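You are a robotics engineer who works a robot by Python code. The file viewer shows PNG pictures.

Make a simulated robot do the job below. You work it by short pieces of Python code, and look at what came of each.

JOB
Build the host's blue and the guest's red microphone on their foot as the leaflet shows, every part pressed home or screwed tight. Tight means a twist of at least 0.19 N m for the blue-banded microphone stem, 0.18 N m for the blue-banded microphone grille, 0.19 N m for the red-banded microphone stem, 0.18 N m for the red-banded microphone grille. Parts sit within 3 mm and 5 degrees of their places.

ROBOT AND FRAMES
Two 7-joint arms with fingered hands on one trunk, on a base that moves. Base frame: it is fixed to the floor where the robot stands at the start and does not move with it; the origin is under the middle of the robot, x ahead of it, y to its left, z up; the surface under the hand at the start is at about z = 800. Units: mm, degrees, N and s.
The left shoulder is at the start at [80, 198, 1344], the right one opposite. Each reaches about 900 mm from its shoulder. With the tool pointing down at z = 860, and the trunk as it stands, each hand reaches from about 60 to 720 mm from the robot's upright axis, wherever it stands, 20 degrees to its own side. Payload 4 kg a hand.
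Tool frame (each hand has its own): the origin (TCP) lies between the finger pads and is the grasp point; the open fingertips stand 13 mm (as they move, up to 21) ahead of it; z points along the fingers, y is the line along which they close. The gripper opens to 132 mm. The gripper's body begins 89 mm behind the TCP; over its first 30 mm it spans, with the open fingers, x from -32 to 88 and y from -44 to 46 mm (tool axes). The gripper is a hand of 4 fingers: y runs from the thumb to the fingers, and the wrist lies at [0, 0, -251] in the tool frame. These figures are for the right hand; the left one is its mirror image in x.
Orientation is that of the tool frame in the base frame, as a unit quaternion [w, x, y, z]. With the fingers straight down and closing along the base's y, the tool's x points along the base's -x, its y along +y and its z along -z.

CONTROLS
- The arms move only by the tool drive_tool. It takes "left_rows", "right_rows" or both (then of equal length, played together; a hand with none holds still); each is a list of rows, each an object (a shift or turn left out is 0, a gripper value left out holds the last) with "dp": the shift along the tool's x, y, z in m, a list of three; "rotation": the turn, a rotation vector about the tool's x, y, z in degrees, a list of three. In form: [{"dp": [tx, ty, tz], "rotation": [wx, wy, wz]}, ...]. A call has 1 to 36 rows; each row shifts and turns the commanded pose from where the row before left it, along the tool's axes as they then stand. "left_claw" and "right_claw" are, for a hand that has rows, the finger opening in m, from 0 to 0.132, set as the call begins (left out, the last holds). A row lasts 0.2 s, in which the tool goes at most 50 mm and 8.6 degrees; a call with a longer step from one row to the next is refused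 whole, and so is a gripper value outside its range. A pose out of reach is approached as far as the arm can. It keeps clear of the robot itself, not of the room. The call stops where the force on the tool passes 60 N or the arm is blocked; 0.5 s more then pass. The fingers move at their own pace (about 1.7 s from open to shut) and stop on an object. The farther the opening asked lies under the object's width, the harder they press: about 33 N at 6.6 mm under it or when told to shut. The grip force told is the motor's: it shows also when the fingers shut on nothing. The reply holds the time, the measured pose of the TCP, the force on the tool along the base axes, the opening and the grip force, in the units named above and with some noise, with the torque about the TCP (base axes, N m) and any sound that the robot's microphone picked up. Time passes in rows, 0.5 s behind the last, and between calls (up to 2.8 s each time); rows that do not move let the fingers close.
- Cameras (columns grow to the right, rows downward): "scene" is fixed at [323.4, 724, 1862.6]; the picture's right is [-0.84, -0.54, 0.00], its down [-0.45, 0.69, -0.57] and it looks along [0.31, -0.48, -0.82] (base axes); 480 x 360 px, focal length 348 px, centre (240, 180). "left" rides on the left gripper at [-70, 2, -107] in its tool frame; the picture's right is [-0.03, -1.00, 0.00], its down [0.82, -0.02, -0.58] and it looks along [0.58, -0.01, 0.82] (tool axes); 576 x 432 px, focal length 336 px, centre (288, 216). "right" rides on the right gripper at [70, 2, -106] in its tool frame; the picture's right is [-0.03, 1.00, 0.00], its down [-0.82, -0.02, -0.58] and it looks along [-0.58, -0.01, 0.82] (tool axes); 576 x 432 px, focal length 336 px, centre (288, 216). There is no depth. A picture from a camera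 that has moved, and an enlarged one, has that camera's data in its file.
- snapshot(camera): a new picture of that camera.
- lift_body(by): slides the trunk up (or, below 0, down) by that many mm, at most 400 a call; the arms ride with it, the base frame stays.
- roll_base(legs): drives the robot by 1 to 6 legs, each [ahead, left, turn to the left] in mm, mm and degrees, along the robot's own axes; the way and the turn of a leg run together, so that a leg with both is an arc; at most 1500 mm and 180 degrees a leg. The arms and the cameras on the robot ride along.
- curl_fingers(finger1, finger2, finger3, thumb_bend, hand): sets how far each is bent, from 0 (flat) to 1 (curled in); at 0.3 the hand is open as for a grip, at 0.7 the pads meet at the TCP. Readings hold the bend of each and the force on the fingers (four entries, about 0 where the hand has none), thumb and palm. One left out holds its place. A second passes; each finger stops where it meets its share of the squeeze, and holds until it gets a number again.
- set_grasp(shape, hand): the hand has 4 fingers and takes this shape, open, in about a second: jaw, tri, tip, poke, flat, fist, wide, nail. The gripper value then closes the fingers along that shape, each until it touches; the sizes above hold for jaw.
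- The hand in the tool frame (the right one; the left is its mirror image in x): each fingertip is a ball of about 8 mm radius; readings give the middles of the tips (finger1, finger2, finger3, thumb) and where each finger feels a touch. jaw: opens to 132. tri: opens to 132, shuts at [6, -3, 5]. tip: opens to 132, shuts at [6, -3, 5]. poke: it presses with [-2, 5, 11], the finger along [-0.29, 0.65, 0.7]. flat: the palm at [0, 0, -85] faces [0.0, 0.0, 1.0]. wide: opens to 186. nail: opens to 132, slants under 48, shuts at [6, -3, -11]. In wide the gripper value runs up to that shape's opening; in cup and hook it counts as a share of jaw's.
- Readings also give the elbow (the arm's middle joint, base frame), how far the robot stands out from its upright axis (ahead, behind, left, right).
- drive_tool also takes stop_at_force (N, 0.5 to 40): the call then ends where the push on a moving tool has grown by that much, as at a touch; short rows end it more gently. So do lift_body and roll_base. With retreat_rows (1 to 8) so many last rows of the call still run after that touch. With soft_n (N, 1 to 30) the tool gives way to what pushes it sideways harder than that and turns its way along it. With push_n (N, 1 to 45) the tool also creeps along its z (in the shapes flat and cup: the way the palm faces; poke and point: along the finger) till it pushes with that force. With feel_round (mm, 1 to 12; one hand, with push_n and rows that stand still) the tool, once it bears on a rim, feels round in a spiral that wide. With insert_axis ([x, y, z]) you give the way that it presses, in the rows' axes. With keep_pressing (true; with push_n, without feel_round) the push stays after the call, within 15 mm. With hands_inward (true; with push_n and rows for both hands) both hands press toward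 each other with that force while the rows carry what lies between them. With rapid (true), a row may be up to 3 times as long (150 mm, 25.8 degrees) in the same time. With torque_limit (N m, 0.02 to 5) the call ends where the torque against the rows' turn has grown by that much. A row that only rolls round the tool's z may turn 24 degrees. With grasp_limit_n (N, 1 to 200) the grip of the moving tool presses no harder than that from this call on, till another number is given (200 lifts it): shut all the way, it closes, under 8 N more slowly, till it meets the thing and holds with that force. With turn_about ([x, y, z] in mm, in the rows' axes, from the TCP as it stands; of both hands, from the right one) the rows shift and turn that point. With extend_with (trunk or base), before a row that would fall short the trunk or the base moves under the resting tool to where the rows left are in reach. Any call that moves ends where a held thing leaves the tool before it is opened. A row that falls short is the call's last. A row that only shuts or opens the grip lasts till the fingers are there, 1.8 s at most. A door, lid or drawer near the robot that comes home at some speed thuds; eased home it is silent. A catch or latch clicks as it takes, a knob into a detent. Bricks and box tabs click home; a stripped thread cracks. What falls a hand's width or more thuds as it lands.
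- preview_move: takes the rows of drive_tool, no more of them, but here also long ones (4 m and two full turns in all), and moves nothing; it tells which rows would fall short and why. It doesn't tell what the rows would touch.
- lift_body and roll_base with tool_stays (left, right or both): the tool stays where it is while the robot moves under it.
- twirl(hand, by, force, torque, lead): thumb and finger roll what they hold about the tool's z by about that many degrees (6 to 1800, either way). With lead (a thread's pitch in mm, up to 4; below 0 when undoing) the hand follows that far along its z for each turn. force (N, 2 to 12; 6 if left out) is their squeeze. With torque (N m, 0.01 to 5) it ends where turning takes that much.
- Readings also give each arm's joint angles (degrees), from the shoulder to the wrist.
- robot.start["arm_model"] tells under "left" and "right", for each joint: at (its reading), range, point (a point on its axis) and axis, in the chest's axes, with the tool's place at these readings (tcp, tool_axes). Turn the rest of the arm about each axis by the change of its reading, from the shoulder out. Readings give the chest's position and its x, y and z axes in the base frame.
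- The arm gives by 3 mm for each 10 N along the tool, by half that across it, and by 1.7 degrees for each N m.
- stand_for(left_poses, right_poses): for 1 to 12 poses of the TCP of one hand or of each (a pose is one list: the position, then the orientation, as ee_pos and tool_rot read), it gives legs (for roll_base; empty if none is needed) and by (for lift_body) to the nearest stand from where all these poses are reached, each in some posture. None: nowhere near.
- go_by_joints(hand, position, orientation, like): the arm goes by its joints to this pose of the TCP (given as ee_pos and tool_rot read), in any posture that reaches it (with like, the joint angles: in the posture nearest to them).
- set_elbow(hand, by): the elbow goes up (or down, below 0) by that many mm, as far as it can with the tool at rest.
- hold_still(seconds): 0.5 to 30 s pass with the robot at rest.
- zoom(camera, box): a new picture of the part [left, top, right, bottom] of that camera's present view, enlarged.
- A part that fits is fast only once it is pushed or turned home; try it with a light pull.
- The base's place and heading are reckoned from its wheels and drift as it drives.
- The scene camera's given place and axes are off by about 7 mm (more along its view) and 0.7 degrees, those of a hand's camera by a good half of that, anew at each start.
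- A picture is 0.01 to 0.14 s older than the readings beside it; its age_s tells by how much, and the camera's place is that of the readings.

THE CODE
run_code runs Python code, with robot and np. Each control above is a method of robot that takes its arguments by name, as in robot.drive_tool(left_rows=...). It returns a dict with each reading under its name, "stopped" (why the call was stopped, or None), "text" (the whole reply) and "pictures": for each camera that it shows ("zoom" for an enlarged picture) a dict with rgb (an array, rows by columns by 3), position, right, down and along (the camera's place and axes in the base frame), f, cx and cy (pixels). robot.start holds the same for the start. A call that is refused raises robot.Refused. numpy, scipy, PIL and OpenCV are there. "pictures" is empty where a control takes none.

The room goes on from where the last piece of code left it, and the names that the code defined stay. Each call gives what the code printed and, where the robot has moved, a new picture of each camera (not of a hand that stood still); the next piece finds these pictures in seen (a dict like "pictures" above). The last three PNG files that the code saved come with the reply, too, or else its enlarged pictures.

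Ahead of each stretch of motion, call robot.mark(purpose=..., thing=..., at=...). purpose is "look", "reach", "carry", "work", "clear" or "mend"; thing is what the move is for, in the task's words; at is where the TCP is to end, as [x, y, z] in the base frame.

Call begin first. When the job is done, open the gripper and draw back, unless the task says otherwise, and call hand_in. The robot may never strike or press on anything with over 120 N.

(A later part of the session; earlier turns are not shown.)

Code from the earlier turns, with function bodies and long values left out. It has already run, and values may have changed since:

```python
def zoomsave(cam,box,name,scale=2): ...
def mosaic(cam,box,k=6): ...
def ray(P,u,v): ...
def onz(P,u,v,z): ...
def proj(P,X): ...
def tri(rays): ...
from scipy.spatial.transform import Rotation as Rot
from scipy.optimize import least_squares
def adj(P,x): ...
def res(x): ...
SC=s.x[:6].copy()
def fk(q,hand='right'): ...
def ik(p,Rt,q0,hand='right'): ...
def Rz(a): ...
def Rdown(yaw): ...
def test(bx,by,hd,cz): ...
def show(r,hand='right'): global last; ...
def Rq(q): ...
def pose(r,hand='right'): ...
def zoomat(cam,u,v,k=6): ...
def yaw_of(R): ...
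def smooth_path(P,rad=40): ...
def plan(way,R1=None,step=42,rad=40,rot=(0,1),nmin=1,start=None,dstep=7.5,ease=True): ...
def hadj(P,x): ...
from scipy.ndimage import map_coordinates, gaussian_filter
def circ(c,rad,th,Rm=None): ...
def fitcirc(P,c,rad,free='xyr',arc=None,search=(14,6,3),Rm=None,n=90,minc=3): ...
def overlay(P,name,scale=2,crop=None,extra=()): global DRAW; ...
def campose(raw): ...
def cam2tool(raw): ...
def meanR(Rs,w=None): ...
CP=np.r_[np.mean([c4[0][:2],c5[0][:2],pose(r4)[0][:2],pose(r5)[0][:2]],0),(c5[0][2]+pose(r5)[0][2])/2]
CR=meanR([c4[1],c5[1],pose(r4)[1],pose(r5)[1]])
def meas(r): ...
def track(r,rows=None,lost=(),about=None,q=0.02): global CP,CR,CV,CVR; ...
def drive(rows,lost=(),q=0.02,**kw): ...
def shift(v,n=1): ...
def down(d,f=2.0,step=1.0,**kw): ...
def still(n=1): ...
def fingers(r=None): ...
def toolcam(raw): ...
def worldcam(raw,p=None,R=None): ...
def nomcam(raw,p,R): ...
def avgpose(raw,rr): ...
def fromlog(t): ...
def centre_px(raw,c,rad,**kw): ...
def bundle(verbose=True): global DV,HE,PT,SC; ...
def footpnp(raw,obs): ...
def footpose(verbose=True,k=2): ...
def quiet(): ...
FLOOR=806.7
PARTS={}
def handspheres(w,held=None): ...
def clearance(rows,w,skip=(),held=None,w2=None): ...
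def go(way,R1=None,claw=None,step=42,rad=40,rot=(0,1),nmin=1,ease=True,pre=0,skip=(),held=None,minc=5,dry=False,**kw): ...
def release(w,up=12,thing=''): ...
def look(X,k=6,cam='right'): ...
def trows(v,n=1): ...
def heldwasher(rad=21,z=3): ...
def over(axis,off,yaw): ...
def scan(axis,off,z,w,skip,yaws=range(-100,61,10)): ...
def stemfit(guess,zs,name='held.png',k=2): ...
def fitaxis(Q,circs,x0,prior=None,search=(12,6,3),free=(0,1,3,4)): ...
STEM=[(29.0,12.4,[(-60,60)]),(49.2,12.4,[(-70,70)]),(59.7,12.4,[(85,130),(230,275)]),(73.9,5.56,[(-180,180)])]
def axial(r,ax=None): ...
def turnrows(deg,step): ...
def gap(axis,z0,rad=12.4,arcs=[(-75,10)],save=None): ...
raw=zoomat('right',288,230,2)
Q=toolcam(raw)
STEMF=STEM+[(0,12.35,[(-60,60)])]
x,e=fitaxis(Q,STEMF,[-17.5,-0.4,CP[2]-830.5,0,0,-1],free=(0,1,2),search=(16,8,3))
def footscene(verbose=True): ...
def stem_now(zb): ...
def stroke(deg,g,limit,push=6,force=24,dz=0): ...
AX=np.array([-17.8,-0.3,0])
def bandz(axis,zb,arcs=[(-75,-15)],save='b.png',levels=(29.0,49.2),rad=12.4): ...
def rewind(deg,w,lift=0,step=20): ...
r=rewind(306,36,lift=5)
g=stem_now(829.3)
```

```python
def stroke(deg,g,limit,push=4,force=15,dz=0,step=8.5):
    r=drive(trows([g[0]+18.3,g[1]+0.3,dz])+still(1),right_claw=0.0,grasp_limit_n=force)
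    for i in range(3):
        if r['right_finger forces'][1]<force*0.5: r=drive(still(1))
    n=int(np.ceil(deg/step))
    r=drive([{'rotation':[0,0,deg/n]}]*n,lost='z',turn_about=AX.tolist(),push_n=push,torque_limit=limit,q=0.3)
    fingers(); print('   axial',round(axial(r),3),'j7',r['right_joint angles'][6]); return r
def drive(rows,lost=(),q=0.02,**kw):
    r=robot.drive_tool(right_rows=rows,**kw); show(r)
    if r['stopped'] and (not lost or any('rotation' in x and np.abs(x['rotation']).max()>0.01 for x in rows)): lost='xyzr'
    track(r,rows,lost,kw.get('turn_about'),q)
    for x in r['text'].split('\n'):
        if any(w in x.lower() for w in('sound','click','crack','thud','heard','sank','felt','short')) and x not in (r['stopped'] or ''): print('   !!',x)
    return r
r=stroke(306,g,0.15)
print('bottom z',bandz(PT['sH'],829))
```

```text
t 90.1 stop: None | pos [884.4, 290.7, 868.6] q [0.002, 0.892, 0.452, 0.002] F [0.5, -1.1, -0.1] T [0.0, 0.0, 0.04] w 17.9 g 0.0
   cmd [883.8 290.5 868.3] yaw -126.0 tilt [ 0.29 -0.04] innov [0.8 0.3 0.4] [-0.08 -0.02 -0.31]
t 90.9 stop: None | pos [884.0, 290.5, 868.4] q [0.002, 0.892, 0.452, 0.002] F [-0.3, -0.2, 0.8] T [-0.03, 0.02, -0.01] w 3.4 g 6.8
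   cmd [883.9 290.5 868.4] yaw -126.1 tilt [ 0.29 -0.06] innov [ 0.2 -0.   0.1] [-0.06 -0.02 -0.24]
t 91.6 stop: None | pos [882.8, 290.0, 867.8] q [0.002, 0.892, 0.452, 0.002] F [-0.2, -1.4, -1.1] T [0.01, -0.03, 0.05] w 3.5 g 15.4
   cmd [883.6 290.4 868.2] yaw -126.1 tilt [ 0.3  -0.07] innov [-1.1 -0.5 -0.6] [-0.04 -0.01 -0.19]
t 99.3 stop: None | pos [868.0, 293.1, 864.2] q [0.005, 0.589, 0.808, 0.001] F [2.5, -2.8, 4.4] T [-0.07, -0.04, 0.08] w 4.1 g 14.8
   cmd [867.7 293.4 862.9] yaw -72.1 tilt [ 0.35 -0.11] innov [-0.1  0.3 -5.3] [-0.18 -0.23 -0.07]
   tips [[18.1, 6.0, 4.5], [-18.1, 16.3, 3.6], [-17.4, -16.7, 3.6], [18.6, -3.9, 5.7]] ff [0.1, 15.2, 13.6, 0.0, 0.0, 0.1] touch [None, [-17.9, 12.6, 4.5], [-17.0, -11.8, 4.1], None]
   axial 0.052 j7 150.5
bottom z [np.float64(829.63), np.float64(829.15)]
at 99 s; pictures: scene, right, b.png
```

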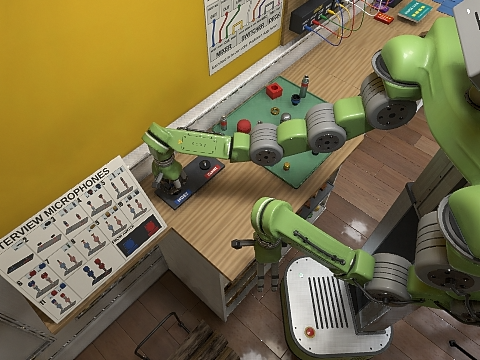

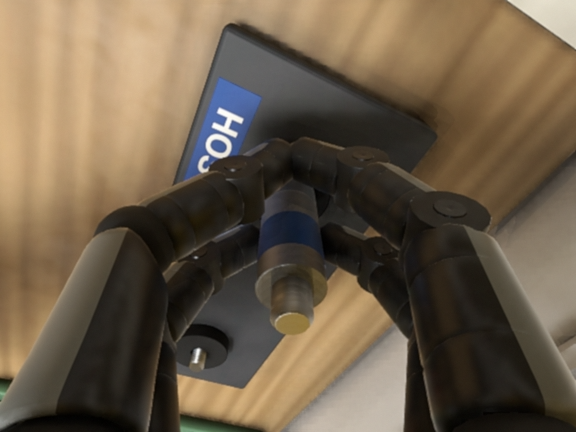

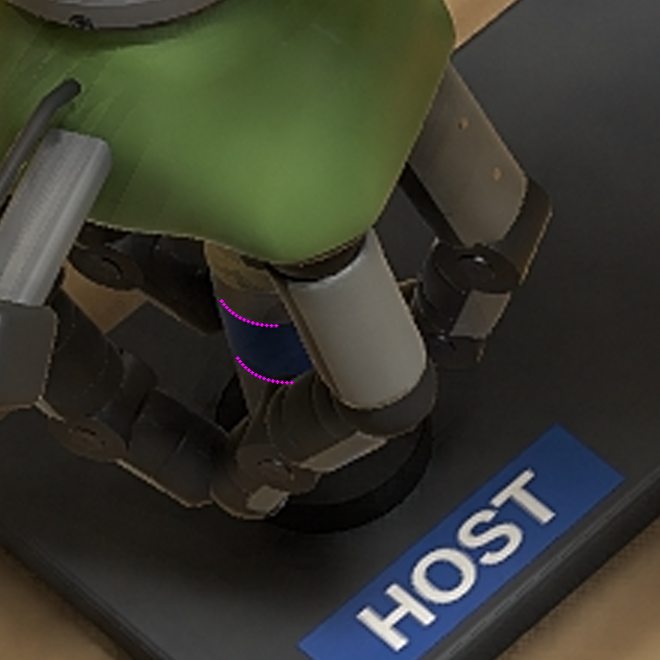

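```python
def grip(force,dxy=(0,0,0),fi=1):
    r=drive(trows(dxy)+still(7),right_claw=0.0,grasp_limit_n=force)
    if r['right_finger forces'][fi]<force*0.5: r=drive(still(2))
    return r
def stroke(deg,g,limit,push=4,force=15,dz=0,step=8.5):
    grip(force,[g[0]+18.3,g[1]+0.3,dz])
    n=int(np.ceil(deg/step))
    r=drive([{'rotation':[0,0,deg/n]}]*n,lost='z',turn_about=AX.tolist(),push_n=push,torque_limit=limit,q=0.3)
    fingers(); print('   axial',round(axial(r),3),'j7',r['right_joint angles'][6]); return r
r=rewind(306,36,lift=5)
g=stem_now(829.2)
r=stroke(306,g,0.15)
print('bottom z',bandz(PT['sH'],828))
```

```text
t 100.2 stop: None | pos [865.7, 293.5, 867.3] q [0.002, 0.589, 0.808, 0.001] F [-0.8, 0.0, -0.6] T [-0.01, 0.01, -0.02] w 35.9 g 0.0
   cmd [867.  293.4 867.6] yaw -72.1 tilt [ 0.33 -0.09] innov [-2.   0.1 -0.6] [ 0.06  0.1  -0.05]
t 104.1 stop: None | pos [882.1, 289.3, 867.0] q [0.002, 0.89, 0.455, -0.001] F [-0.6, 0.1, -0.3] T [-0.01, -0.04, -0.02] w 36.6 g 0.0
   cmd [882.5 290.  867.3] yaw -126.1 tilt [ 0.25 -0.13] innov [-0.8 -1.3 -0.7] [-0.17  0.33  0.29]
   stem [-16.28   0.31  38.13  -0.92  -0.3 ] 0.63 at grip [-16.83   0.14]
t 106.9 stop: None | pos [883.7, 291.0, 865.8] q [0.001, 0.892, 0.453, -0.001] F [-0.6, 0.0, -3.4] T [0.08, -0.03, -0.02] w 5.7 g 15.7
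   cmd [883.8 290.9 867.1] yaw -126.1 tilt [ 0.19 -0.13] innov [ 0.   0.1 -0.5] [-0.02  0.3  -0.08]
t 114.5 stop: None | pos [868.1, 293.3, 864.4] q [0.002, 0.589, 0.808, 0.0] F [1.5, -1.0, 5.0] T [-0.11, 0.02, 0.04] w 5.5 g 15.0
   cmd [867.9 293.6 862.9] yaw -72.1 tilt [ 0.19 -0.13] innov [ 0.  -0.3 -4.2] [-0.   -0.   -0.09]
   tips [[18.5, 4.6, 5.1], [-18.4, 16.8, 4.0], [-17.6, -16.8, 4.5], [18.4, -5.0, 4.0]] ff [0.1, 14.6, 14.2, 0.1, 0.1, 0.0] touch [None, [-18.9, 11.8, 3.5], [-18.2, -11.8, 4.1], None]
   axial 0.02 j7 151.1
bottom z [np.float64(827.93), np.float64(828.05)]
at 115 s; pictures: scene, held.png, b.png
```

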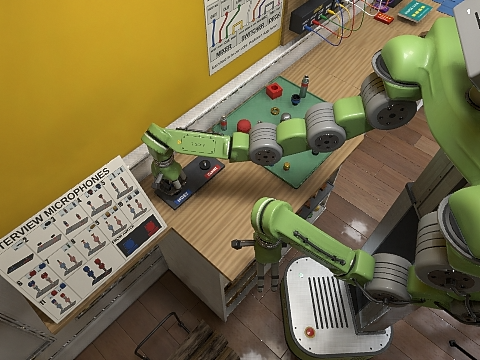

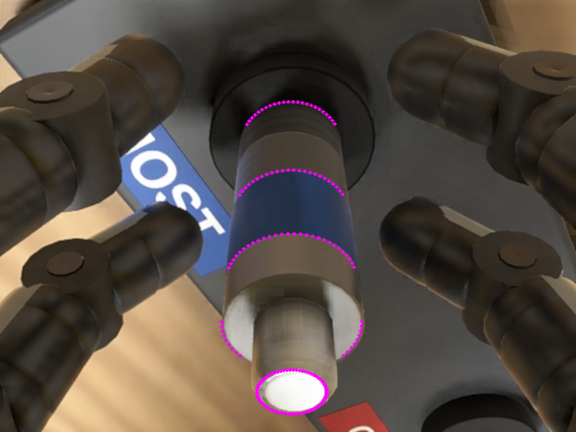

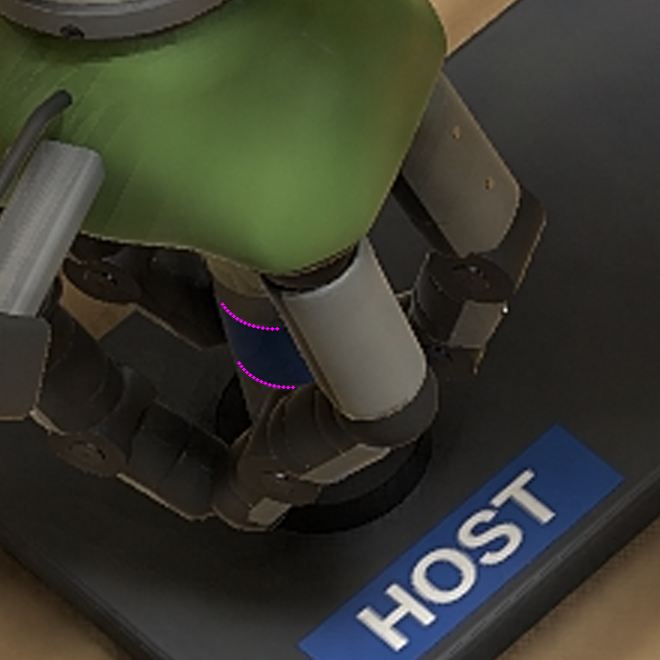

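```python
r=rewind(306,36,lift=4)
g=stem_now(827.9)
r=stroke(306,g,0.13)
print('bottom z',bandz(PT['sH'],827))
```

```text
t 116.0 stop: None | pos [868.2, 292.8, 864.5] q [0.002, 0.589, 0.808, -0.001] F [0.5, 0.4, 0.2] T [0.01, -0.04, -0.02] w 36.8 g 0.0
   cmd [868.  293.3 865.7] yaw -72.1 tilt [ 0.17 -0.16] innov [ 0.3 -0.8 -2.4] [-0.09  0.07 -0.07]
t 119.9 stop: None | pos [883.8, 290.6, 863.3] q [0.0, 0.891, 0.454, 0.0] F [0.3, -0.1, -0.3] T [0.01, -0.03, -0.03] w 36.8 g 0.1
   cmd [883.8 290.5 864.5] yaw -126.1 tilt [ 0.13 -0.12] innov [-0.1  0.1 -2.4] [0.16 0.17 0.13]
   stem [-18.46  -0.46  36.56  -0.84  -0.45] 0.59 at grip [-18.93  -0.71]
t 126.5 stop: None | pos [883.7, 290.6, 863.3] q [0.0, 0.892, 0.452, 0.001] F [-0.1, -2.5, -1.6] T [0.04, -0.01, 0.01] w 5.0 g 14.8
   cmd [883.3 290.4 864. ] yaw -126.1 tilt [ 0.12 -0.08] innov [ 0.6  0.3 -1.2] [ 0.17  0.03 -0.16]
t 134.2 stop: None | pos [869.2, 293.0, 860.5] q [0.004, 0.591, 0.807, 0.001] F [0.1, -4.5, 4.5] T [-0.07, -0.03, 0.02] w 5.0 g 15.0
   cmd [868.3 293.4 859.2] yaw -72.2 tilt [ 0.2 -0.1] innov [ 1.8  0.5 -4.9] [-0.1  -0.31 -0.3 ]
   tips [[18.3, 6.2, 3.5], [-18.8, 16.5, 4.5], [-17.9, -18.3, 4.3], [17.8, -4.5, 4.4]] ff [0.0, 13.6, 14.1, 0.0, 0.1, 0.1] touch [None, [-18.0, 11.8, 3.9], [-17.1, -13.0, 4.1], None]
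   axial 0.041 j7 151.7
bottom z [np.float64(826.7), np.float64(826.65)]
at 134 s; pictures: scene, held.png, b.png
```

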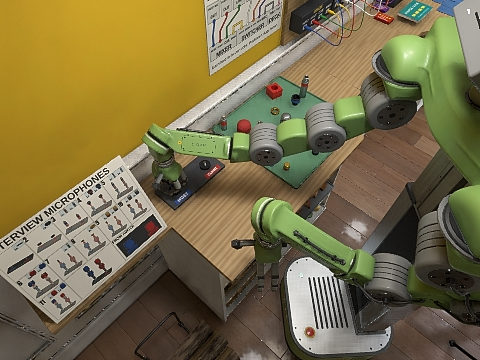

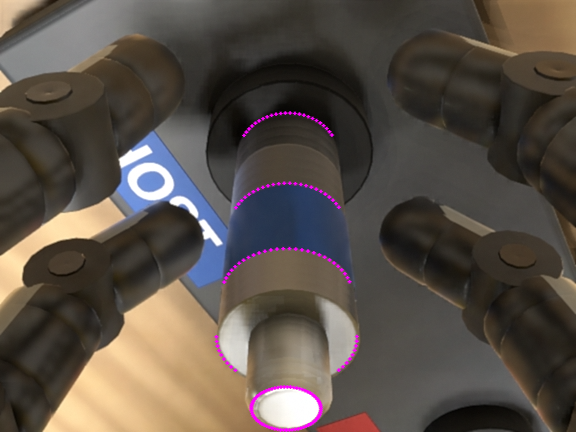

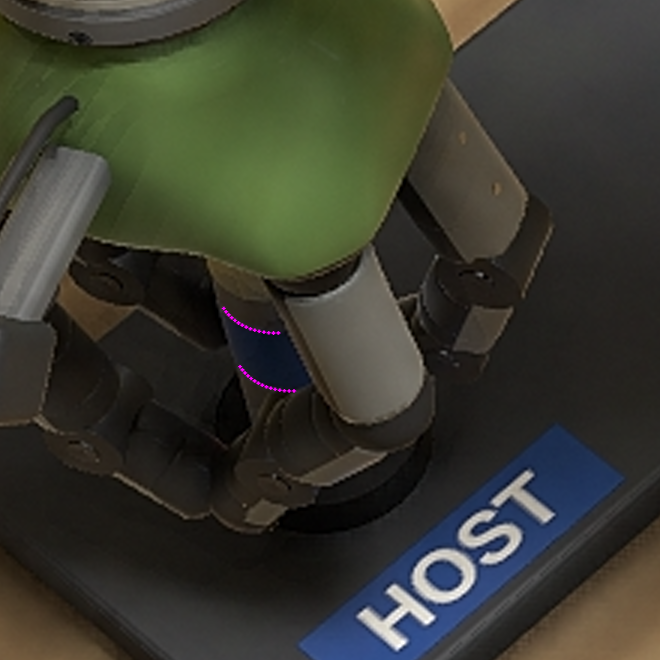

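```python
r=rewind(240,36,lift=6)
g=stem_now(826.6)
r=stroke(216,g,0.14,force=20,step=6)
print(r['text'].split('\n')[-1])
print('bottom z',bandz(PT['sH'],826.5))
```

```text
t 135.1 stop: None | pos [868.6, 294.3, 863.7] q [0.002, 0.59, 0.807, 0.0] F [0.3, -0.3, 0.4] T [-0.03, 0.0, 0.01] w 35.7 g 0.0
   cmd [868.4 293.7 864.4] yaw -72.2 tilt [ 0.19 -0.11] innov [ 0.3  0.9 -1.5] [-0.03  0.01 -0.14]
t 138.2 stop: None | pos [890.7, 273.9, 864.0] q [0.001, 0.995, -0.104, 0.001] F [-0.1, -0.2, 0.1] T [-0.03, -0.03, 0.01] w 36.1 g 0.2
   cmd [890.8 273.2 864.3] yaw 167.8 tilt [ 0.17 -0.11] innov [-0.2  1.3 -0.5] [-0.02  0.09  0.3 ]
   stem [-18.05  -0.63  37.66  -1.29  -0.24] 0.47 at grip [-18.81  -0.77]
t 141.3 stop: None | pos [890.5, 273.0, 862.0] q [0.001, 0.994, -0.106, 0.001] F [-0.3, -1.0, -3.0] T [-0.02, -0.09, -0.01] w 5.9 g 20.5
   cmd [890.4 273.6 863.8] yaw 167.8 tilt [ 0.16 -0.12] innov [ 0.2 -0.7 -1.4] [-0.01  0.07 -0.01]
t 144.9 stop: stopped in row 15 (right hand): the torque grew by the amount asked; the commanded pose is now the measured one | pos [870.7, 259.2, 861.5] q [0.004, -0.674, 0.739, 0.002] F [0.2, -0.1, 1.2] T [0.03, 0.08, 0.06] w 6.0 g 20.1
   cmd [870.7 259.4 861.5] yaw 84.7 tilt [0.18 0.48] innov [  9.2 -31.9  -2.2] [-9.000e-02 -4.300e-01  1.329e+02]
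   tips [[17.8, 6.4, 3.9], [-18.1, 15.9, 3.4], [-18.0, -17.8, 4.6], [18.4, -4.7, 4.3]] ff [0.0, 18.8, 18.5, 0.0, 0.0, 0.0] touch [None, [-17.8, 10.4, 5.1], [-18.3, -13.6, 4.6], None]
   axial 0.064 j7 -9.6
stopped in row 15 (right hand): the torque grew by the amount asked; the commanded pose is now the measured one
bottom z [np.float64(826.52), np.float64(826.4)]
at 145 s; pictures: scene, right, held.png, b.png
```

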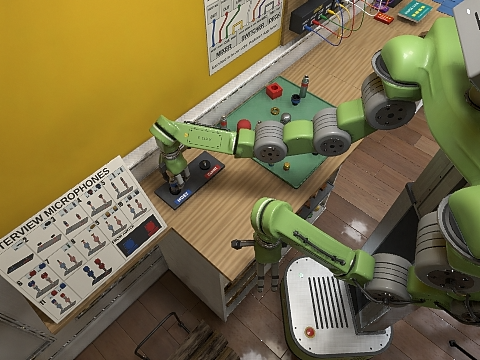

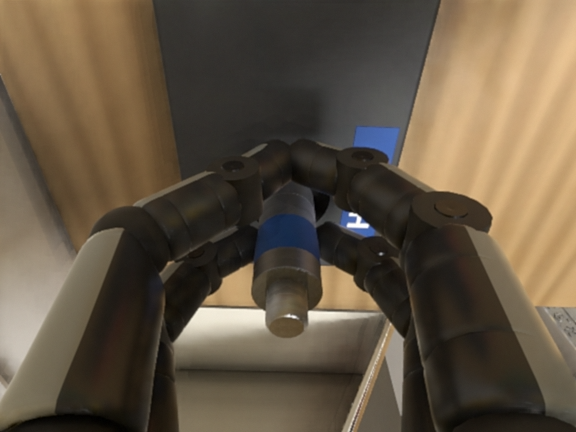

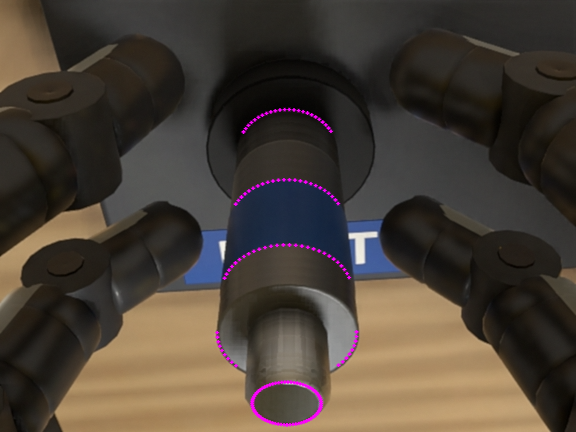

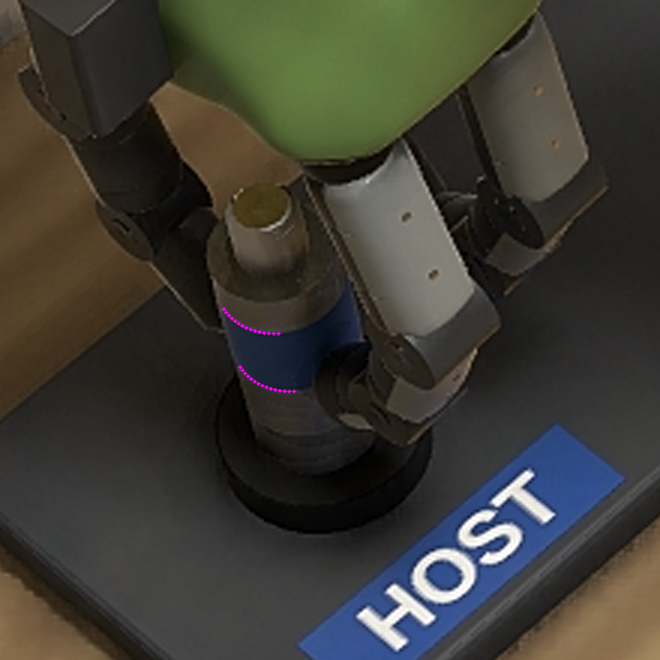

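```python
def nudge(deg,limit=0.3,step=2,push=None,n_still=3):
    n=int(np.ceil(deg/step)); kw={} if push is None else dict(push_n=push)
    r=drive([{'rotation':[0,0,deg/n]}]*n+still(n_still),turn_about=AX.tolist(),torque_limit=limit,lost='z' if push else (),**kw)
    print('   AXIAL',round(axial(r),3)); return r
r=nudge(5,0.2); fingers()
footscene(); quiet()
```

```text
t 149.4 stop: None | pos [871.0, 259.9, 861.4] q [0.004, -0.644, 0.765, 0.003] F [-1.6, 1.0, 2.1] T [0.04, 0.04, 0.27] w 6.0 g 20.4
   cmd [870.1 259.8 861.5] yaw 79.9 tilt [0.16 0.52] innov [ 1.9  0.3 -0.1] [0.08 0.05 0.49]
   AXIAL 0.239
   tips [[17.8, 6.4, 3.9], [-18.1, 15.9, 3.4], [-18.0, -17.8, 4.6], [18.4, -4.7, 4.3]] ff [0.1, 20.0, 18.5, 0.0, 0.1, 0.1] touch [None, [-19.2, 10.5, 4.1], [-17.8, -13.1, 4.7], None]
   foot shift [-0.01  0.07  0.  ] n 112 res 0.73 H [873.9 277.7 838.2] G [850.7 129.2 838.3]
at 150 s; pictures: scene, right, q.png
```

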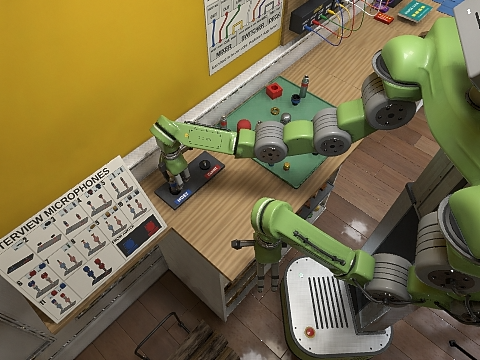

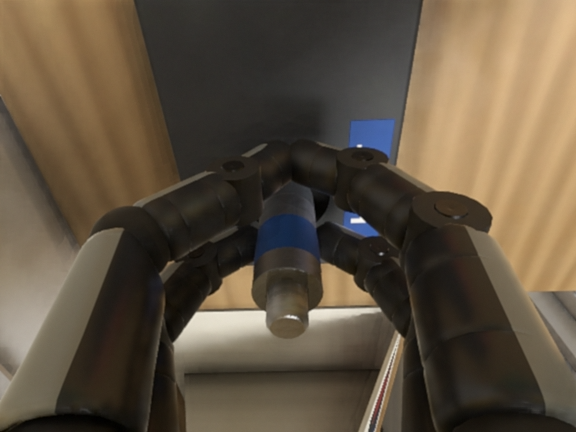

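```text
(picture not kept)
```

```python
r=robot.hold_still(seconds=1.0); show(r); print('AXIAL',axial(r)); print(r['text'].split('\n')[-3:])
```

```text
t 152.8 stop: None | pos [871.0, 259.9, 861.4] q [0.004, -0.644, 0.765, 0.003] F [-1.5, 0.1, 2.5] T [0.05, 0.01, 0.25] w 6.0 g 20.2
AXIAL 0.22343592982301752
['stands out: [715.0, 275.0, 316.0, 347.0]', 'chest position: [181.2, 104.8, 1285.4]', 'chest axes: [[0.8139, 0.581, -0.002], [-0.581, 0.8139, 0.0001], [0.0017, 0.001, 1.0]]']
at 153 s; pictures: scene
```

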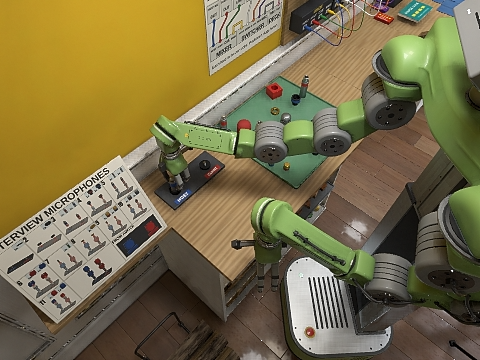

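```python
r=nudge(1.6,0.12,step=0.8); fingers()
footscene(); quiet()
```

```text
t 156.0 stop: None | pos [870.5, 260.0, 861.4] q [0.004, -0.633, 0.774, 0.001] F [-1.5, 0.6, 2.3] T [0.01, 0.0, 0.29] w 6.0 g 20.0
   cmd [869.9 259.9 861.4] yaw 78.4 tilt [0.2  0.47] innov [ 0.9  0.1 -0.1] [-0.14 -0.13  0.21]
   AXIAL 0.262
   tips [[17.8, 6.4, 3.9], [-18.1, 15.9, 3.4], [-18.0, -17.8, 4.6], [18.4, -4.7, 4.3]] ff [0.1, 20.3, 18.5, 0.1, 0.1, 0.0] touch [None, [-19.0, 12.4, 5.0], [-18.1, -13.0, 4.3], None]
   foot shift [-0.01  0.09  0.01] n 112 res 0.63 H [873.9 277.7 838.2] G [850.7 129.3 838.3]
at 156 s; pictures: scene, q.png
```

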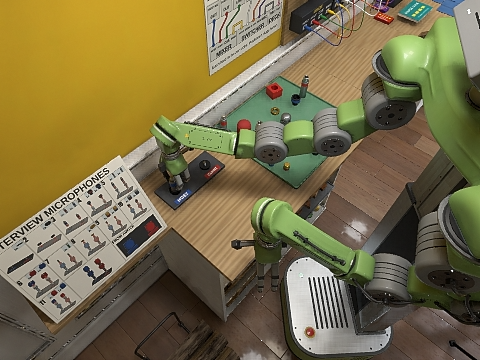

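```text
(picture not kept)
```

```python
PARTS['H']=[*PT['sH'][:2],13,901]
robot.mark(purpose='clear',thing='blue-banded microphone stem',at=[870,260,935])
r=drive(still(2),right_claw=0.038)
t=over(PARTS['stemR'],(-18.3,0),12)
robot.mark(purpose='reach',thing='red-banded microphone stem',at=[*t.round(1),848])
r=go([(CP[0],CP[1],940),(t[0],t[1],935),(t[0],t[1],902)],Rdown(12),rad=35,rot=(.2,.9),skip=('H','stemR'))
raw=zoomat('right',288,170,3); Q=toolcam(raw)
x,e=fitaxis(Q,STEM+[(0,12.35,[(-60,60)])],[-18.3,0,CP[2]-FLOOR,0,0,-1],free=(0,1),search=(20,8,3)); print(x.round(2),e); overlay(Q,'a.png',1)
```

```text
t 157.8 stop: None | pos [870.3, 259.4, 860.4] q [0.003, -0.629, 0.778, 0.0] F [0.3, 0.2, 0.4] T [-0.01, -0.01, -0.02] w 37.6 g 0.0
   cmd [870.  259.8 861.1] yaw 78.3 tilt [0.22 0.39] innov [ 0.4 -0.5 -1. ] [-0.25 -0.06 -0.51]
   clearance [('wall', 15.4, 14), ('foamR', 26.2, 14), ('G', 86.6, 8), ('bodyB', 91.6, 14)]
t 162.0 stop: None | pos [884.7, -80.2, 901.6] q [0.002, -0.103, 0.995, 0.003] F [-0.4, 0.0, -0.6] T [-0.01, 0.02, 0.01] w 37.6 g 0.1
   cmd [885.4 -80.1 901.7] yaw 12.0 tilt [0.05 0.1 ] innov [-1.8 -0.4 -0.4] [ 0.37 -0.19 -0.18]
[-20.8    0.48  95.05   0.     0.  ] 0.666487132832696
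at 162 s; pictures: scene, right, a.png
```

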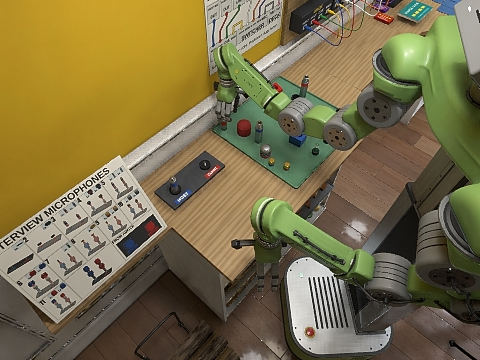

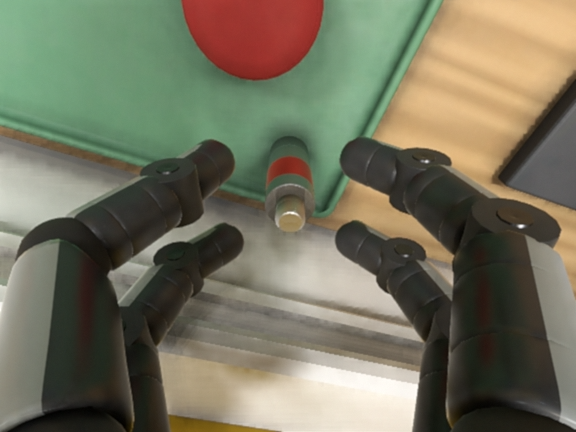

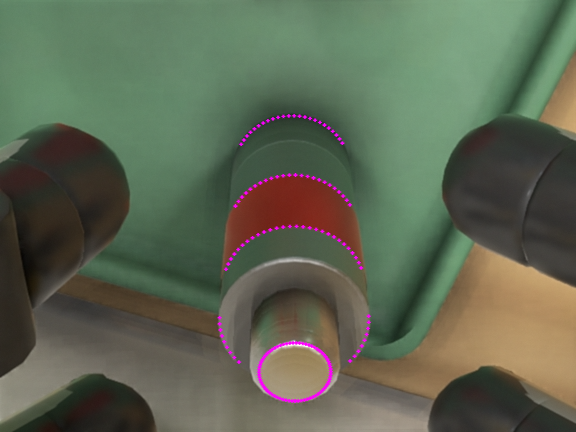

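```python
t=CP+CR@[-2.1,0.6,0]
r=go([(t[0],t[1],885),(t[0],t[1],848.5)],Rdown(12),rad=10,step=20,skip=('stemR',))
g=stem_now(FLOOR)
r=grip(24,[g[0]+18.5,g[1]+0.3,0]); fingers()
raw=zoomat('right',288,250,3); Q=toolcam(raw)
x,e=fitaxis(Q,STEM,[-18,-0.3,CP[2]-FLOOR,0,0,-1]); print('stem bottom in tool',x.round(2),e); overlay(Q,'a.png',1); xs0=x
```

```text
clearance [('foamR', 11.9, 1), ('wall', 13.0, 2), ('bodyB', 46.4, 2), ('grilleR', 124.1, 2)]
t 163.1 stop: None | pos [886.1, -78.4, 847.8] q [0.001, -0.103, 0.995, 0.003] F [-0.2, 0.1, -0.6] T [0.04, 0.0, 0.04] w 37.6 g 0.0
   cmd [886.7 -78.7 848.2] yaw 12.0 tilt [0.02 0.09] innov [-1.2  0.6 -0.7] [ 0.35 -0.08 -0.18]
   stem [-17.57  -1.38  41.47  -0.17   0.17] 0.45 at grip [-17.68  -1.27]
t 165.1 stop: None | pos [886.4, -80.0, 848.5] q [0.002, -0.103, 0.995, 0.003] F [0.0, -0.7, -1.1] T [0.01, -0.01, -0.03] w 2.5 g 24.1
   cmd [886.2 -79.9 848.3] yaw 11.9 tilt [0.06 0.16] innov [ 0.3 -0.1  0.3] [ 0.28 -0.17 -0.13]
t 165.6 stop: None | pos [886.4, -79.9, 848.3] q [0.002, -0.103, 0.995, 0.003] F [0.4, 0.5, -0.8] T [-0.01, -0.02, -0.02] w 3.0 g 24.1
   cmd [886.3 -79.9 848.3] yaw 11.9 tilt [0.09 0.21] innov [0.2 0.  0. ] [ 0.21 -0.13 -0.1 ]
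   tips [[17.8, 6.1, 6.2], [-18.1, 17.8, 4.4], [-17.9, -16.0, 3.5], [17.4, -2.4, 5.4]] ff [0.0, 20.2, 19.9, 0.1, 0.0, 0.1] touch [None, [-18.1, 12.3, 4.3], [-17.9, -12.0, 3.5], None]
stem bottom in tool [-19.95   1.86  41.59   1.54  -1.22] 1.115898196037379
at 166 s; pictures: scene, right, held.png, a.png
```

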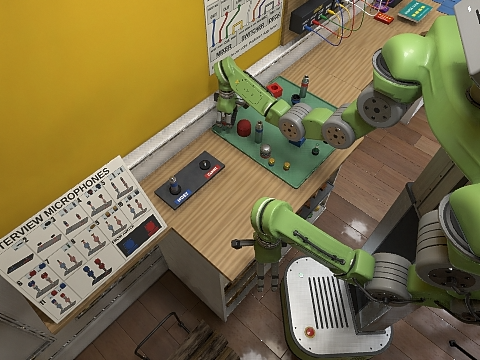

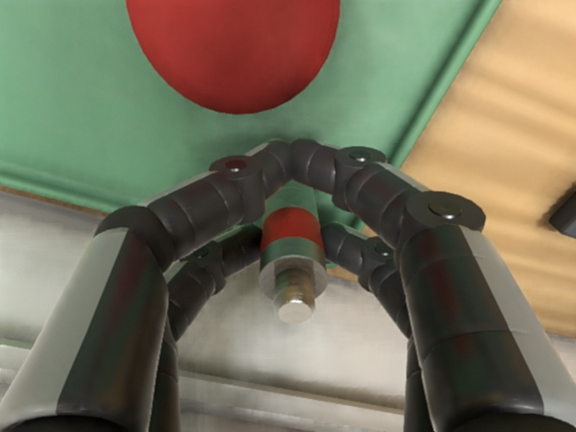

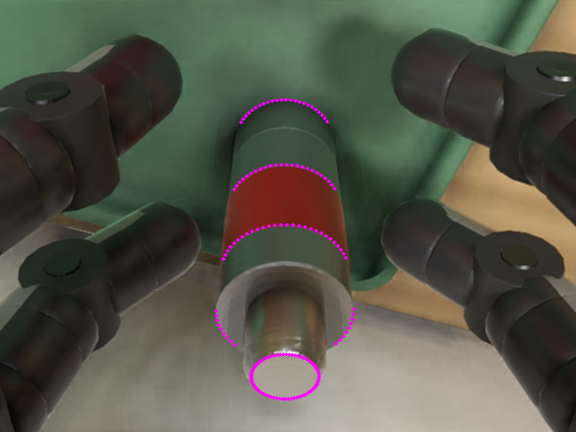

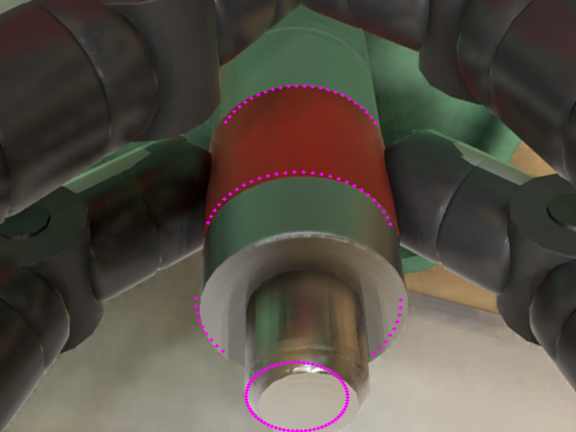

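```python
x,e=fitaxis(Q,STEM,[-18.6,1.0,CP[2]-FLOOR,0,0,-1],search=(16,8,3)); print('stem bottom in tool',x.round(2),e); xs0=x
del PARTS['stemR']
t=over(PT['sG'],x,170)
robot.mark(purpose='carry',thing='red-banded microphone stem',at=[*t.round(1),874])
r=go([(CP[0],CP[1],915),(t[0],t[1],915),(t[0],t[1],889)],Rdown(170),rad=40,rot=(.17,.95),dstep=8.4,skip=('G',),minc=3) if False else None
rows=plan([(CP[0],CP[1],918),(t[0],t[1],918),(t[0],t[1],889)],Rdown(170),rad=40,rot=(.2,.95),start=(CP,CR),dstep=8.4)
print(len(rows),robot.preview_move(right_rows=rows)['text'][:60]); c=clearance(rows,25,skip=('G',)); assert c>5
r=drive(rows,q=0.5); fingers(); print(r['right_joint angles'])
raw=zoomat('right',288,250,3); Q=toolcam(raw)
x,e=fitaxis(Q,STEM,[*xs0,-1],search=(12,6,3)); print('stem bottom in tool',x.round(2),e); overlay(Q,'a.png',1)
p,R=footpose(); bot=p+R@x[:3]; print('bottom',bot.round(2),'by cmd',(CP+CR@x[:3]).round(2),'stud',PT['sG'].round(2))
P=look(PT['sG']+[0,0,30],6,'scene'); overlay(P,'b.png',3,crop=(140,70,360,290),extra=[proj(P,circ(bot+[0,0,h],12.4,np.linspace(0,6.28,24))) for h in(0,29,49.2)])
```

```text
stem bottom in tool [-18.33   0.2   41.59  -0.77   1.05] 0.4975205576144573
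28 every row is in reach
right fingertips at the last pose, as 
   clearance [('foamR', 9.6, 0), ('wall', 14.9, 3), ('bodyB', 45.9, 0), ('H', 82.7, 27)]
t 171.7 stop: None | pos [867.9, 126.8, 887.8] q [0.002, 0.996, -0.088, -0.001] F [0.3, -0.7, -0.7] T [-0.01, -0.02, 0.03] w 3.0 g 24.1
   cmd [868.3 126.5 888.3] yaw 170.0 tilt [-0.03 -0.05] innov [-0.9  0.6 -1.2] [-0.22  0.13 -0.1 ]
   tips [[17.8, 6.1, 6.2], [-17.6, 17.6, 4.3], [-17.9, -16.0, 3.5], [17.4, -2.4, 5.4]] ff [0.0, 20.2, 20.0, 0.1, 0.1, 0.1] touch [None, [-18.5, 13.3, 3.8], [-17.2, -12.2, 3.7], None]
[20.4, 17.7, 53.4, 31.8, 133.4, 129.1, -111.3]
stem bottom in tool [-18.07   0.65  41.59  -0.91   0.61] 0.5899466542906124
   vision tool [868.42 127.19 887.93] rot [-0.01 -0.02 -0.01] minus cmd [ 0.13  0.66 -0.4 ] n 51 res 0.64
bottom [850.5  129.65 846.35] by cmd [850.36 129.   846.75] stud [850.7  129.16 838.28]
at 172 s; pictures: scene, right, a.png, b.png
```

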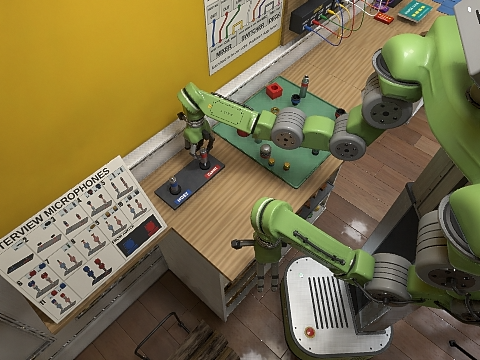

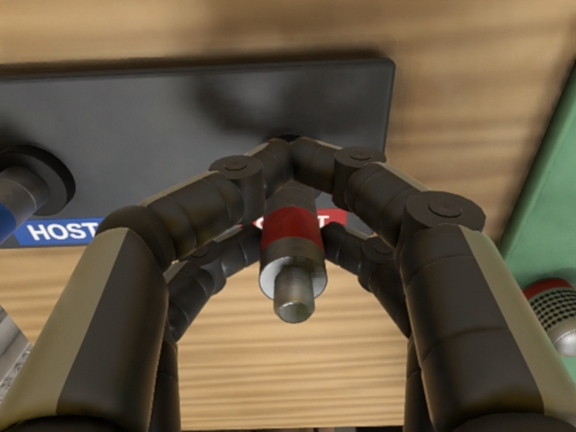

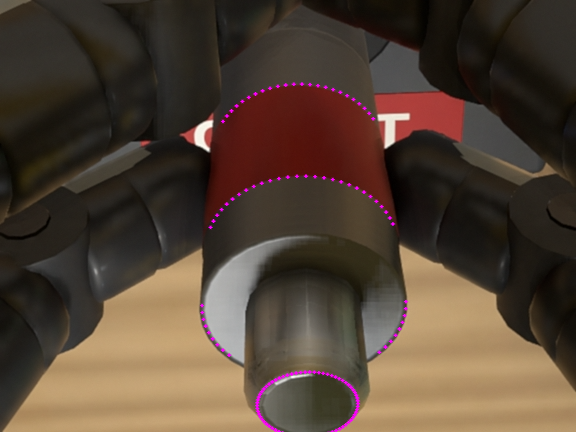

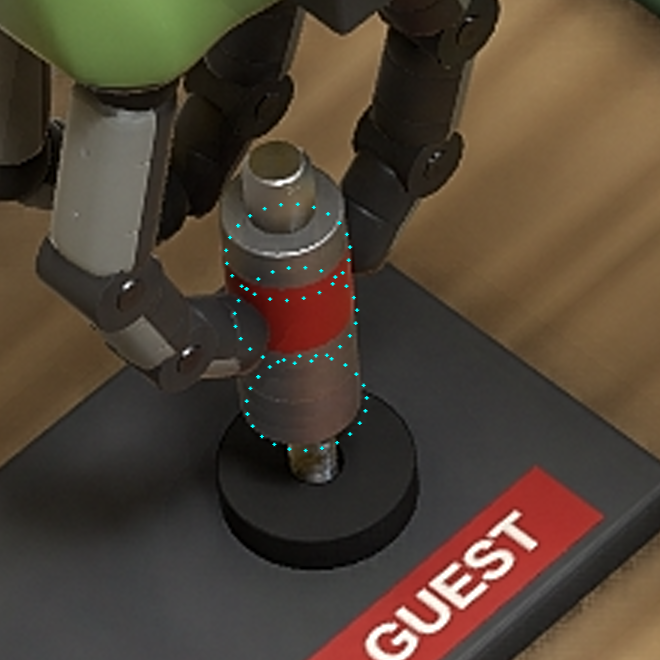

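```python
def footpose(verbose=True,k=2,zfix=None,raw=None):
    raw=mosaic('right',[0,0,576,432],k=k) if raw is None else raw; Q=toolcam(raw)
    I=raw['rgb'].astype(float); ch=gaussian_filter((I.max(2)-I.min(2))/(I.mean(2)+20),0.8)
    X=[];Tn=[]
    for L in 'GH':
        c=[PT[L+str(i)] for i in(1,2,3,4)]; m=np.mean(c,0)
        for i in range(4):
            a,b=c[i],c[(i+1)%4]; d=(b-a)/np.linalg.norm(b-a); nrm=np.cross(d,[0,0,1]); nrm*=np.sign(nrm@(m-a))
            for t in np.linspace(.08,.92,18): X.append(a+(b-a)*t);Tn.append(nrm)
    X=np.array(X);Tn=np.array(Tn); x=np.r_[CP,0,0,0]; c0=CP.copy()
    if zfix is not None: c0[2]=x[2]=zfix
    def pr(x,X): return proj(Q,(X-x[:3])@(Rot.from_rotvec(np.radians(x[3:])).as_matrix()@CR))
    for S in (6*k,3*k,2*k):
        uv=pr(x,X); t=pr(x,X+np.cross(Tn,[0,0,1]))-uv; nn=np.stack([t[:,1],-t[:,0]],1); nn/=np.linalg.norm(nn,axis=1)[:,None]
        nn*=np.sign((nn*(pr(x,X+Tn)-uv)).sum(1))[:,None]
        s_=np.arange(-S,S+.01,.25); G=uv[:,None]+s_[None,:,None]*nn[:,None]
        prof=map_coordinates(ch,[G[...,1]-.5,G[...,0]-.5],order=1,mode='nearest'); g=np.gradient(prof,axis=1)*4
        j=g.argmax(1); E=G[np.arange(len(X)),j]
        ok=(g.max(1)>0.08)&(uv[:,0]>S)&(uv[:,1]>S)&(uv[:,0]<I.shape[1]-S)&(uv[:,1]<I.shape[0]-S)
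        def f(x):
            e=((pr(x,X)-E)*nn).sum(1)[ok]; e=np.sign(e)*np.sqrt(np.log1p(e**2))*0.6
            return np.r_[e,x[3:]/0.2,(x[:3]-c0)/[3,3,1.2 if zfix is None else 0.01]]
        s=least_squares(f,x); x=s.x
    if verbose: print('   vision tool',x[:3].round(2),'rot',x[3:].round(2),'minus cmd',(x[:3]-CP).round(2),'n',ok.sum(),'res',np.median(np.abs(s.fun[:-6])).round(2))
    return x[:3],Rot.from_rotvec(np.radians(x[3:])).as_matrix()@CR
raw2=mosaic('right',[0,0,576,432],k=2)
for dz in(-1,1,3):
    p,R=footpose(False,zfix=CP[2]+dz,raw=raw2); b_=p+R@x[:3]
    xs,e=fitaxis(P,[(0,12.4,[(-70,70)]),(29,12.4,[(-20,70)]),(49.2,12.4,[(-20,70)]),(73.9,5.56,[(-180,180)])],[*b_,0,0,1],search=(5,3,2),free=(0,1,3,4),prior=np.array([9,9,9,1,1.]))
    print(dz,'hand',b_.round(2),'scene',xs.round(2),round(e,2))
quiet()
```

```text
-1 hand [849.9  129.56 845.76] scene [852.36 129.01 845.76   0.97  -1.55] 0.31
1 hand [850.88 129.99 847.68] scene [851.43 130.13 847.68   0.98  -1.44] 0.25
3 hand [852.45 130.02 849.72] scene [850.43 131.23 849.72   0.87  -1.3 ] 0.29
at 172 s; pictures: q.png
```

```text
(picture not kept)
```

```python
z0=CP[2]
rows=shift([-0.4,-0.8,-3])+shift([0,0,-4],2)+shift([0,0,-12],8)
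r=drive(rows,lost='z',stop_at_force=3); fingers(); print('sank',z0-CP[2],'bottom z',CP[2]-41.6)
print('bottom z',bandz(PT['sG'],832,arcs=[(-10,70)]))
```

```text
t 174.3 stop: stopped in row 10 (right hand): the force on the tool changed by as much as was asked; the commanded pose now lies on the row's line, as far along as the tool got | pos [867.9, 125.4, 872.5] q [0.003, 0.996, -0.088, -0.001] F [1.4, -0.6, -1.2] T [-0.04, -0.05, 0.01] w 3.0 g 23.6
   cmd [867.9 125.6 872.5] yaw 170.0 tilt [-0.06 -0.12] innov [ 0.  -0.3  3.2] [-0.28  0.11 -0.08]
   tips [[17.8, 6.1, 6.2], [-17.6, 17.6, 4.3], [-17.9, -16.0, 3.5], [17.4, -2.4, 5.4]] ff [0.0, 21.0, 20.7, 0.0, 0.0, 0.1] touch [None, [-17.9, 12.3, 4.2], [-17.6, -12.4, 4.0], None]
sank 15.843521654738083 bottom z 830.8842176082736
bottom z [np.float64(833.02), np.float64(832.97)]
at 174 s; pictures: scene, right, b.png
```

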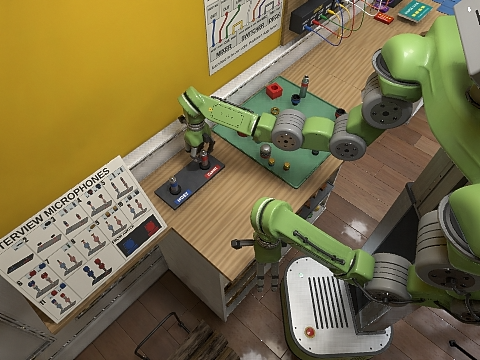

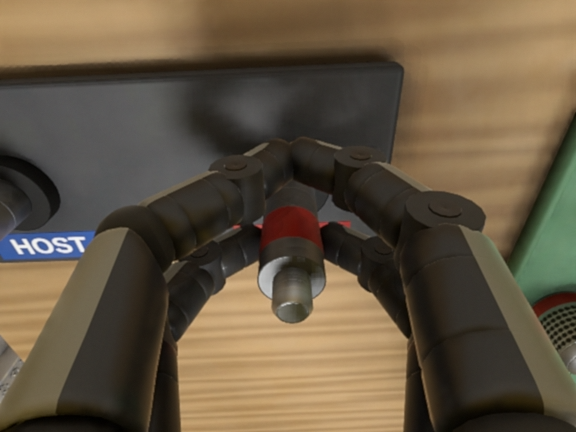

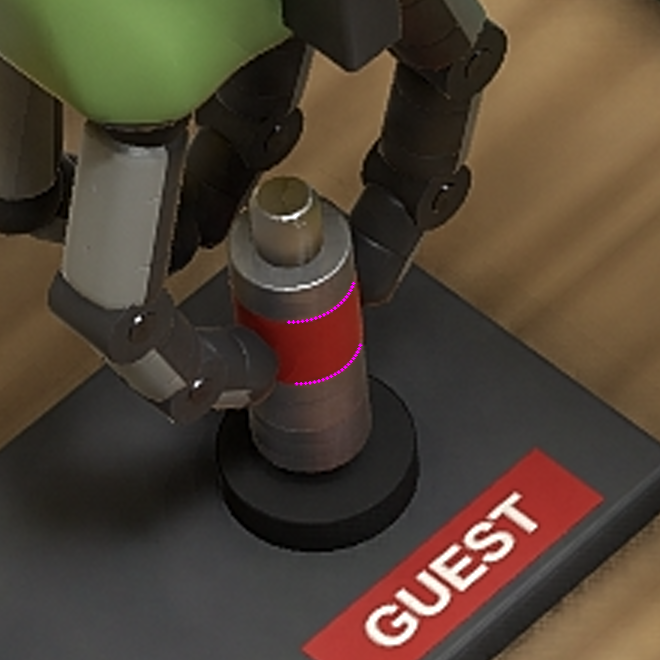

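```python
AX=np.array([-18.0,0.4,0])
robot.mark(purpose='work',thing='red-banded microphone stem',at=[*over(PT['sG'],AX,-95).round(1),868])
r=drive([{'rotation':[0,0,8.5]}]*31,lost='z',turn_about=AX.tolist(),push_n=6,torque_limit=0.18,q=0.3); fingers(); print('axial',axial(r),r['right_joint angles'])
print('bottom z',bandz(PT['sG'],831.5))
AX=np.array([-18.0,-0.2,0])
if not r['stopped']:
    r=rewind(308,36,lift=2); print(r['right_joint angles'])
    g=stem_now(831.3)
    r=stroke(308,g,0.16,step=8.58)
    print('bottom z',bandz(PT['sG'],830.5))
```

```text
t 180.9 stop: None | pos [851.9, 145.0, 872.0] q [0.002, 0.73, 0.684, -0.003] F [-0.9, -3.4, 5.6] T [-0.09, -0.01, 0.02] w 3.5 g 23.7
   cmd [851.4 145.9 870.3] yaw -93.6 tilt [-0.07 -0.18] innov [ 1.2 -0.8 -2.1] [-0.29  0.04 -0.19]
   tips [[17.8, 6.1, 6.2], [-18.5, 17.4, 3.9], [-17.9, -16.0, 3.5], [17.4, -2.4, 5.4]] ff [0.1, 23.0, 23.9, 0.0, 0.0, 0.0] touch [None, [-17.1, 13.3, 4.5], [-18.4, -11.4, 3.8], None]
axial 0.03356853695508155 [17.7, 29.2, 12.7, 70.1, 120.4, 146.8, 142.2]
bottom z [np.float64(828.03), np.float64(831.44)]
t 182.4 stop: None | pos [850.7, 147.3, 870.2] q [-0.001, 0.729, 0.685, -0.002] F [-0.1, 0.5, -0.4] T [-0.01, 0.02, 0.04] w 36.5 g 0.0
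   cmd [851.2 146.4 871.2] yaw -93.6 tilt [-0.11 -0.16] innov [-0.7  1.4 -2.1] [0.11 0.18 0.02]
t 186.4 stop: None | pos [863.4, 138.2, 868.0] q [0.003, 0.955, 0.296, -0.003] F [-0.1, -0.4, -0.6] T [-0.02, -0.01, 0.04] w 36.5 g 0.0
   cmd [864.1 138.3 868. ] yaw -145.6 tilt [-0.13 -0.22] innov [-1.4 -0.3 -3.2] [-0.27  0.12  0.02]
[19.0, 17.0, 53.7, 28.9, 136.5, 123.9, -151.1]
   stem [-1.593e+01 -3.900e-01  3.672e+01 -4.800e-01  2.000e-02] 0.69 at grip [-16.21  -0.37]
t 188.5 stop: None | pos [866.2, 138.6, 869.0] q [0.003, 0.956, 0.294, -0.003] F [0.1, 0.6, -1.7] T [0.02, 0.0, -0.03] w 7.3 g 14.7
   cmd [865.9 139.2 868.5] yaw -145.6 tilt [-0.16 -0.27] innov [ 0.4 -1.   1. ] [-0.21  0.09 -0.24]
t 196.2 stop: None | pos [851.8, 146.7, 866.0] q [-0.001, 0.73, 0.683, -0.001] F [-2.1, -0.9, 3.3] T [-0.07, 0.01, 0.0] w 7.9 g 14.9
   cmd [852.2 147.  865. ] yaw -93.7 tilt [-0.16 -0.2 ] innov [-0.2 -0.4 -3.5] [ 0.27  0.01 -0.18]
   tips [[17.5, 4.3, 4.4], [-17.9, 16.5, 3.5], [-18.6, -16.7, 3.8], [17.9, -5.6, 4.0]] ff [0.0, 13.3, 14.6, 0.0, 0.0, 0.0] touch [None, [-17.6, 12.2, 4.2], [-19.0, -11.8, 3.3], None]
   axial 0.036 j7 143.5
bottom z [np.float64(830.02), np.float64(827.79)]
at 197 s; pictures: scene, right, held.png, b.png
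```

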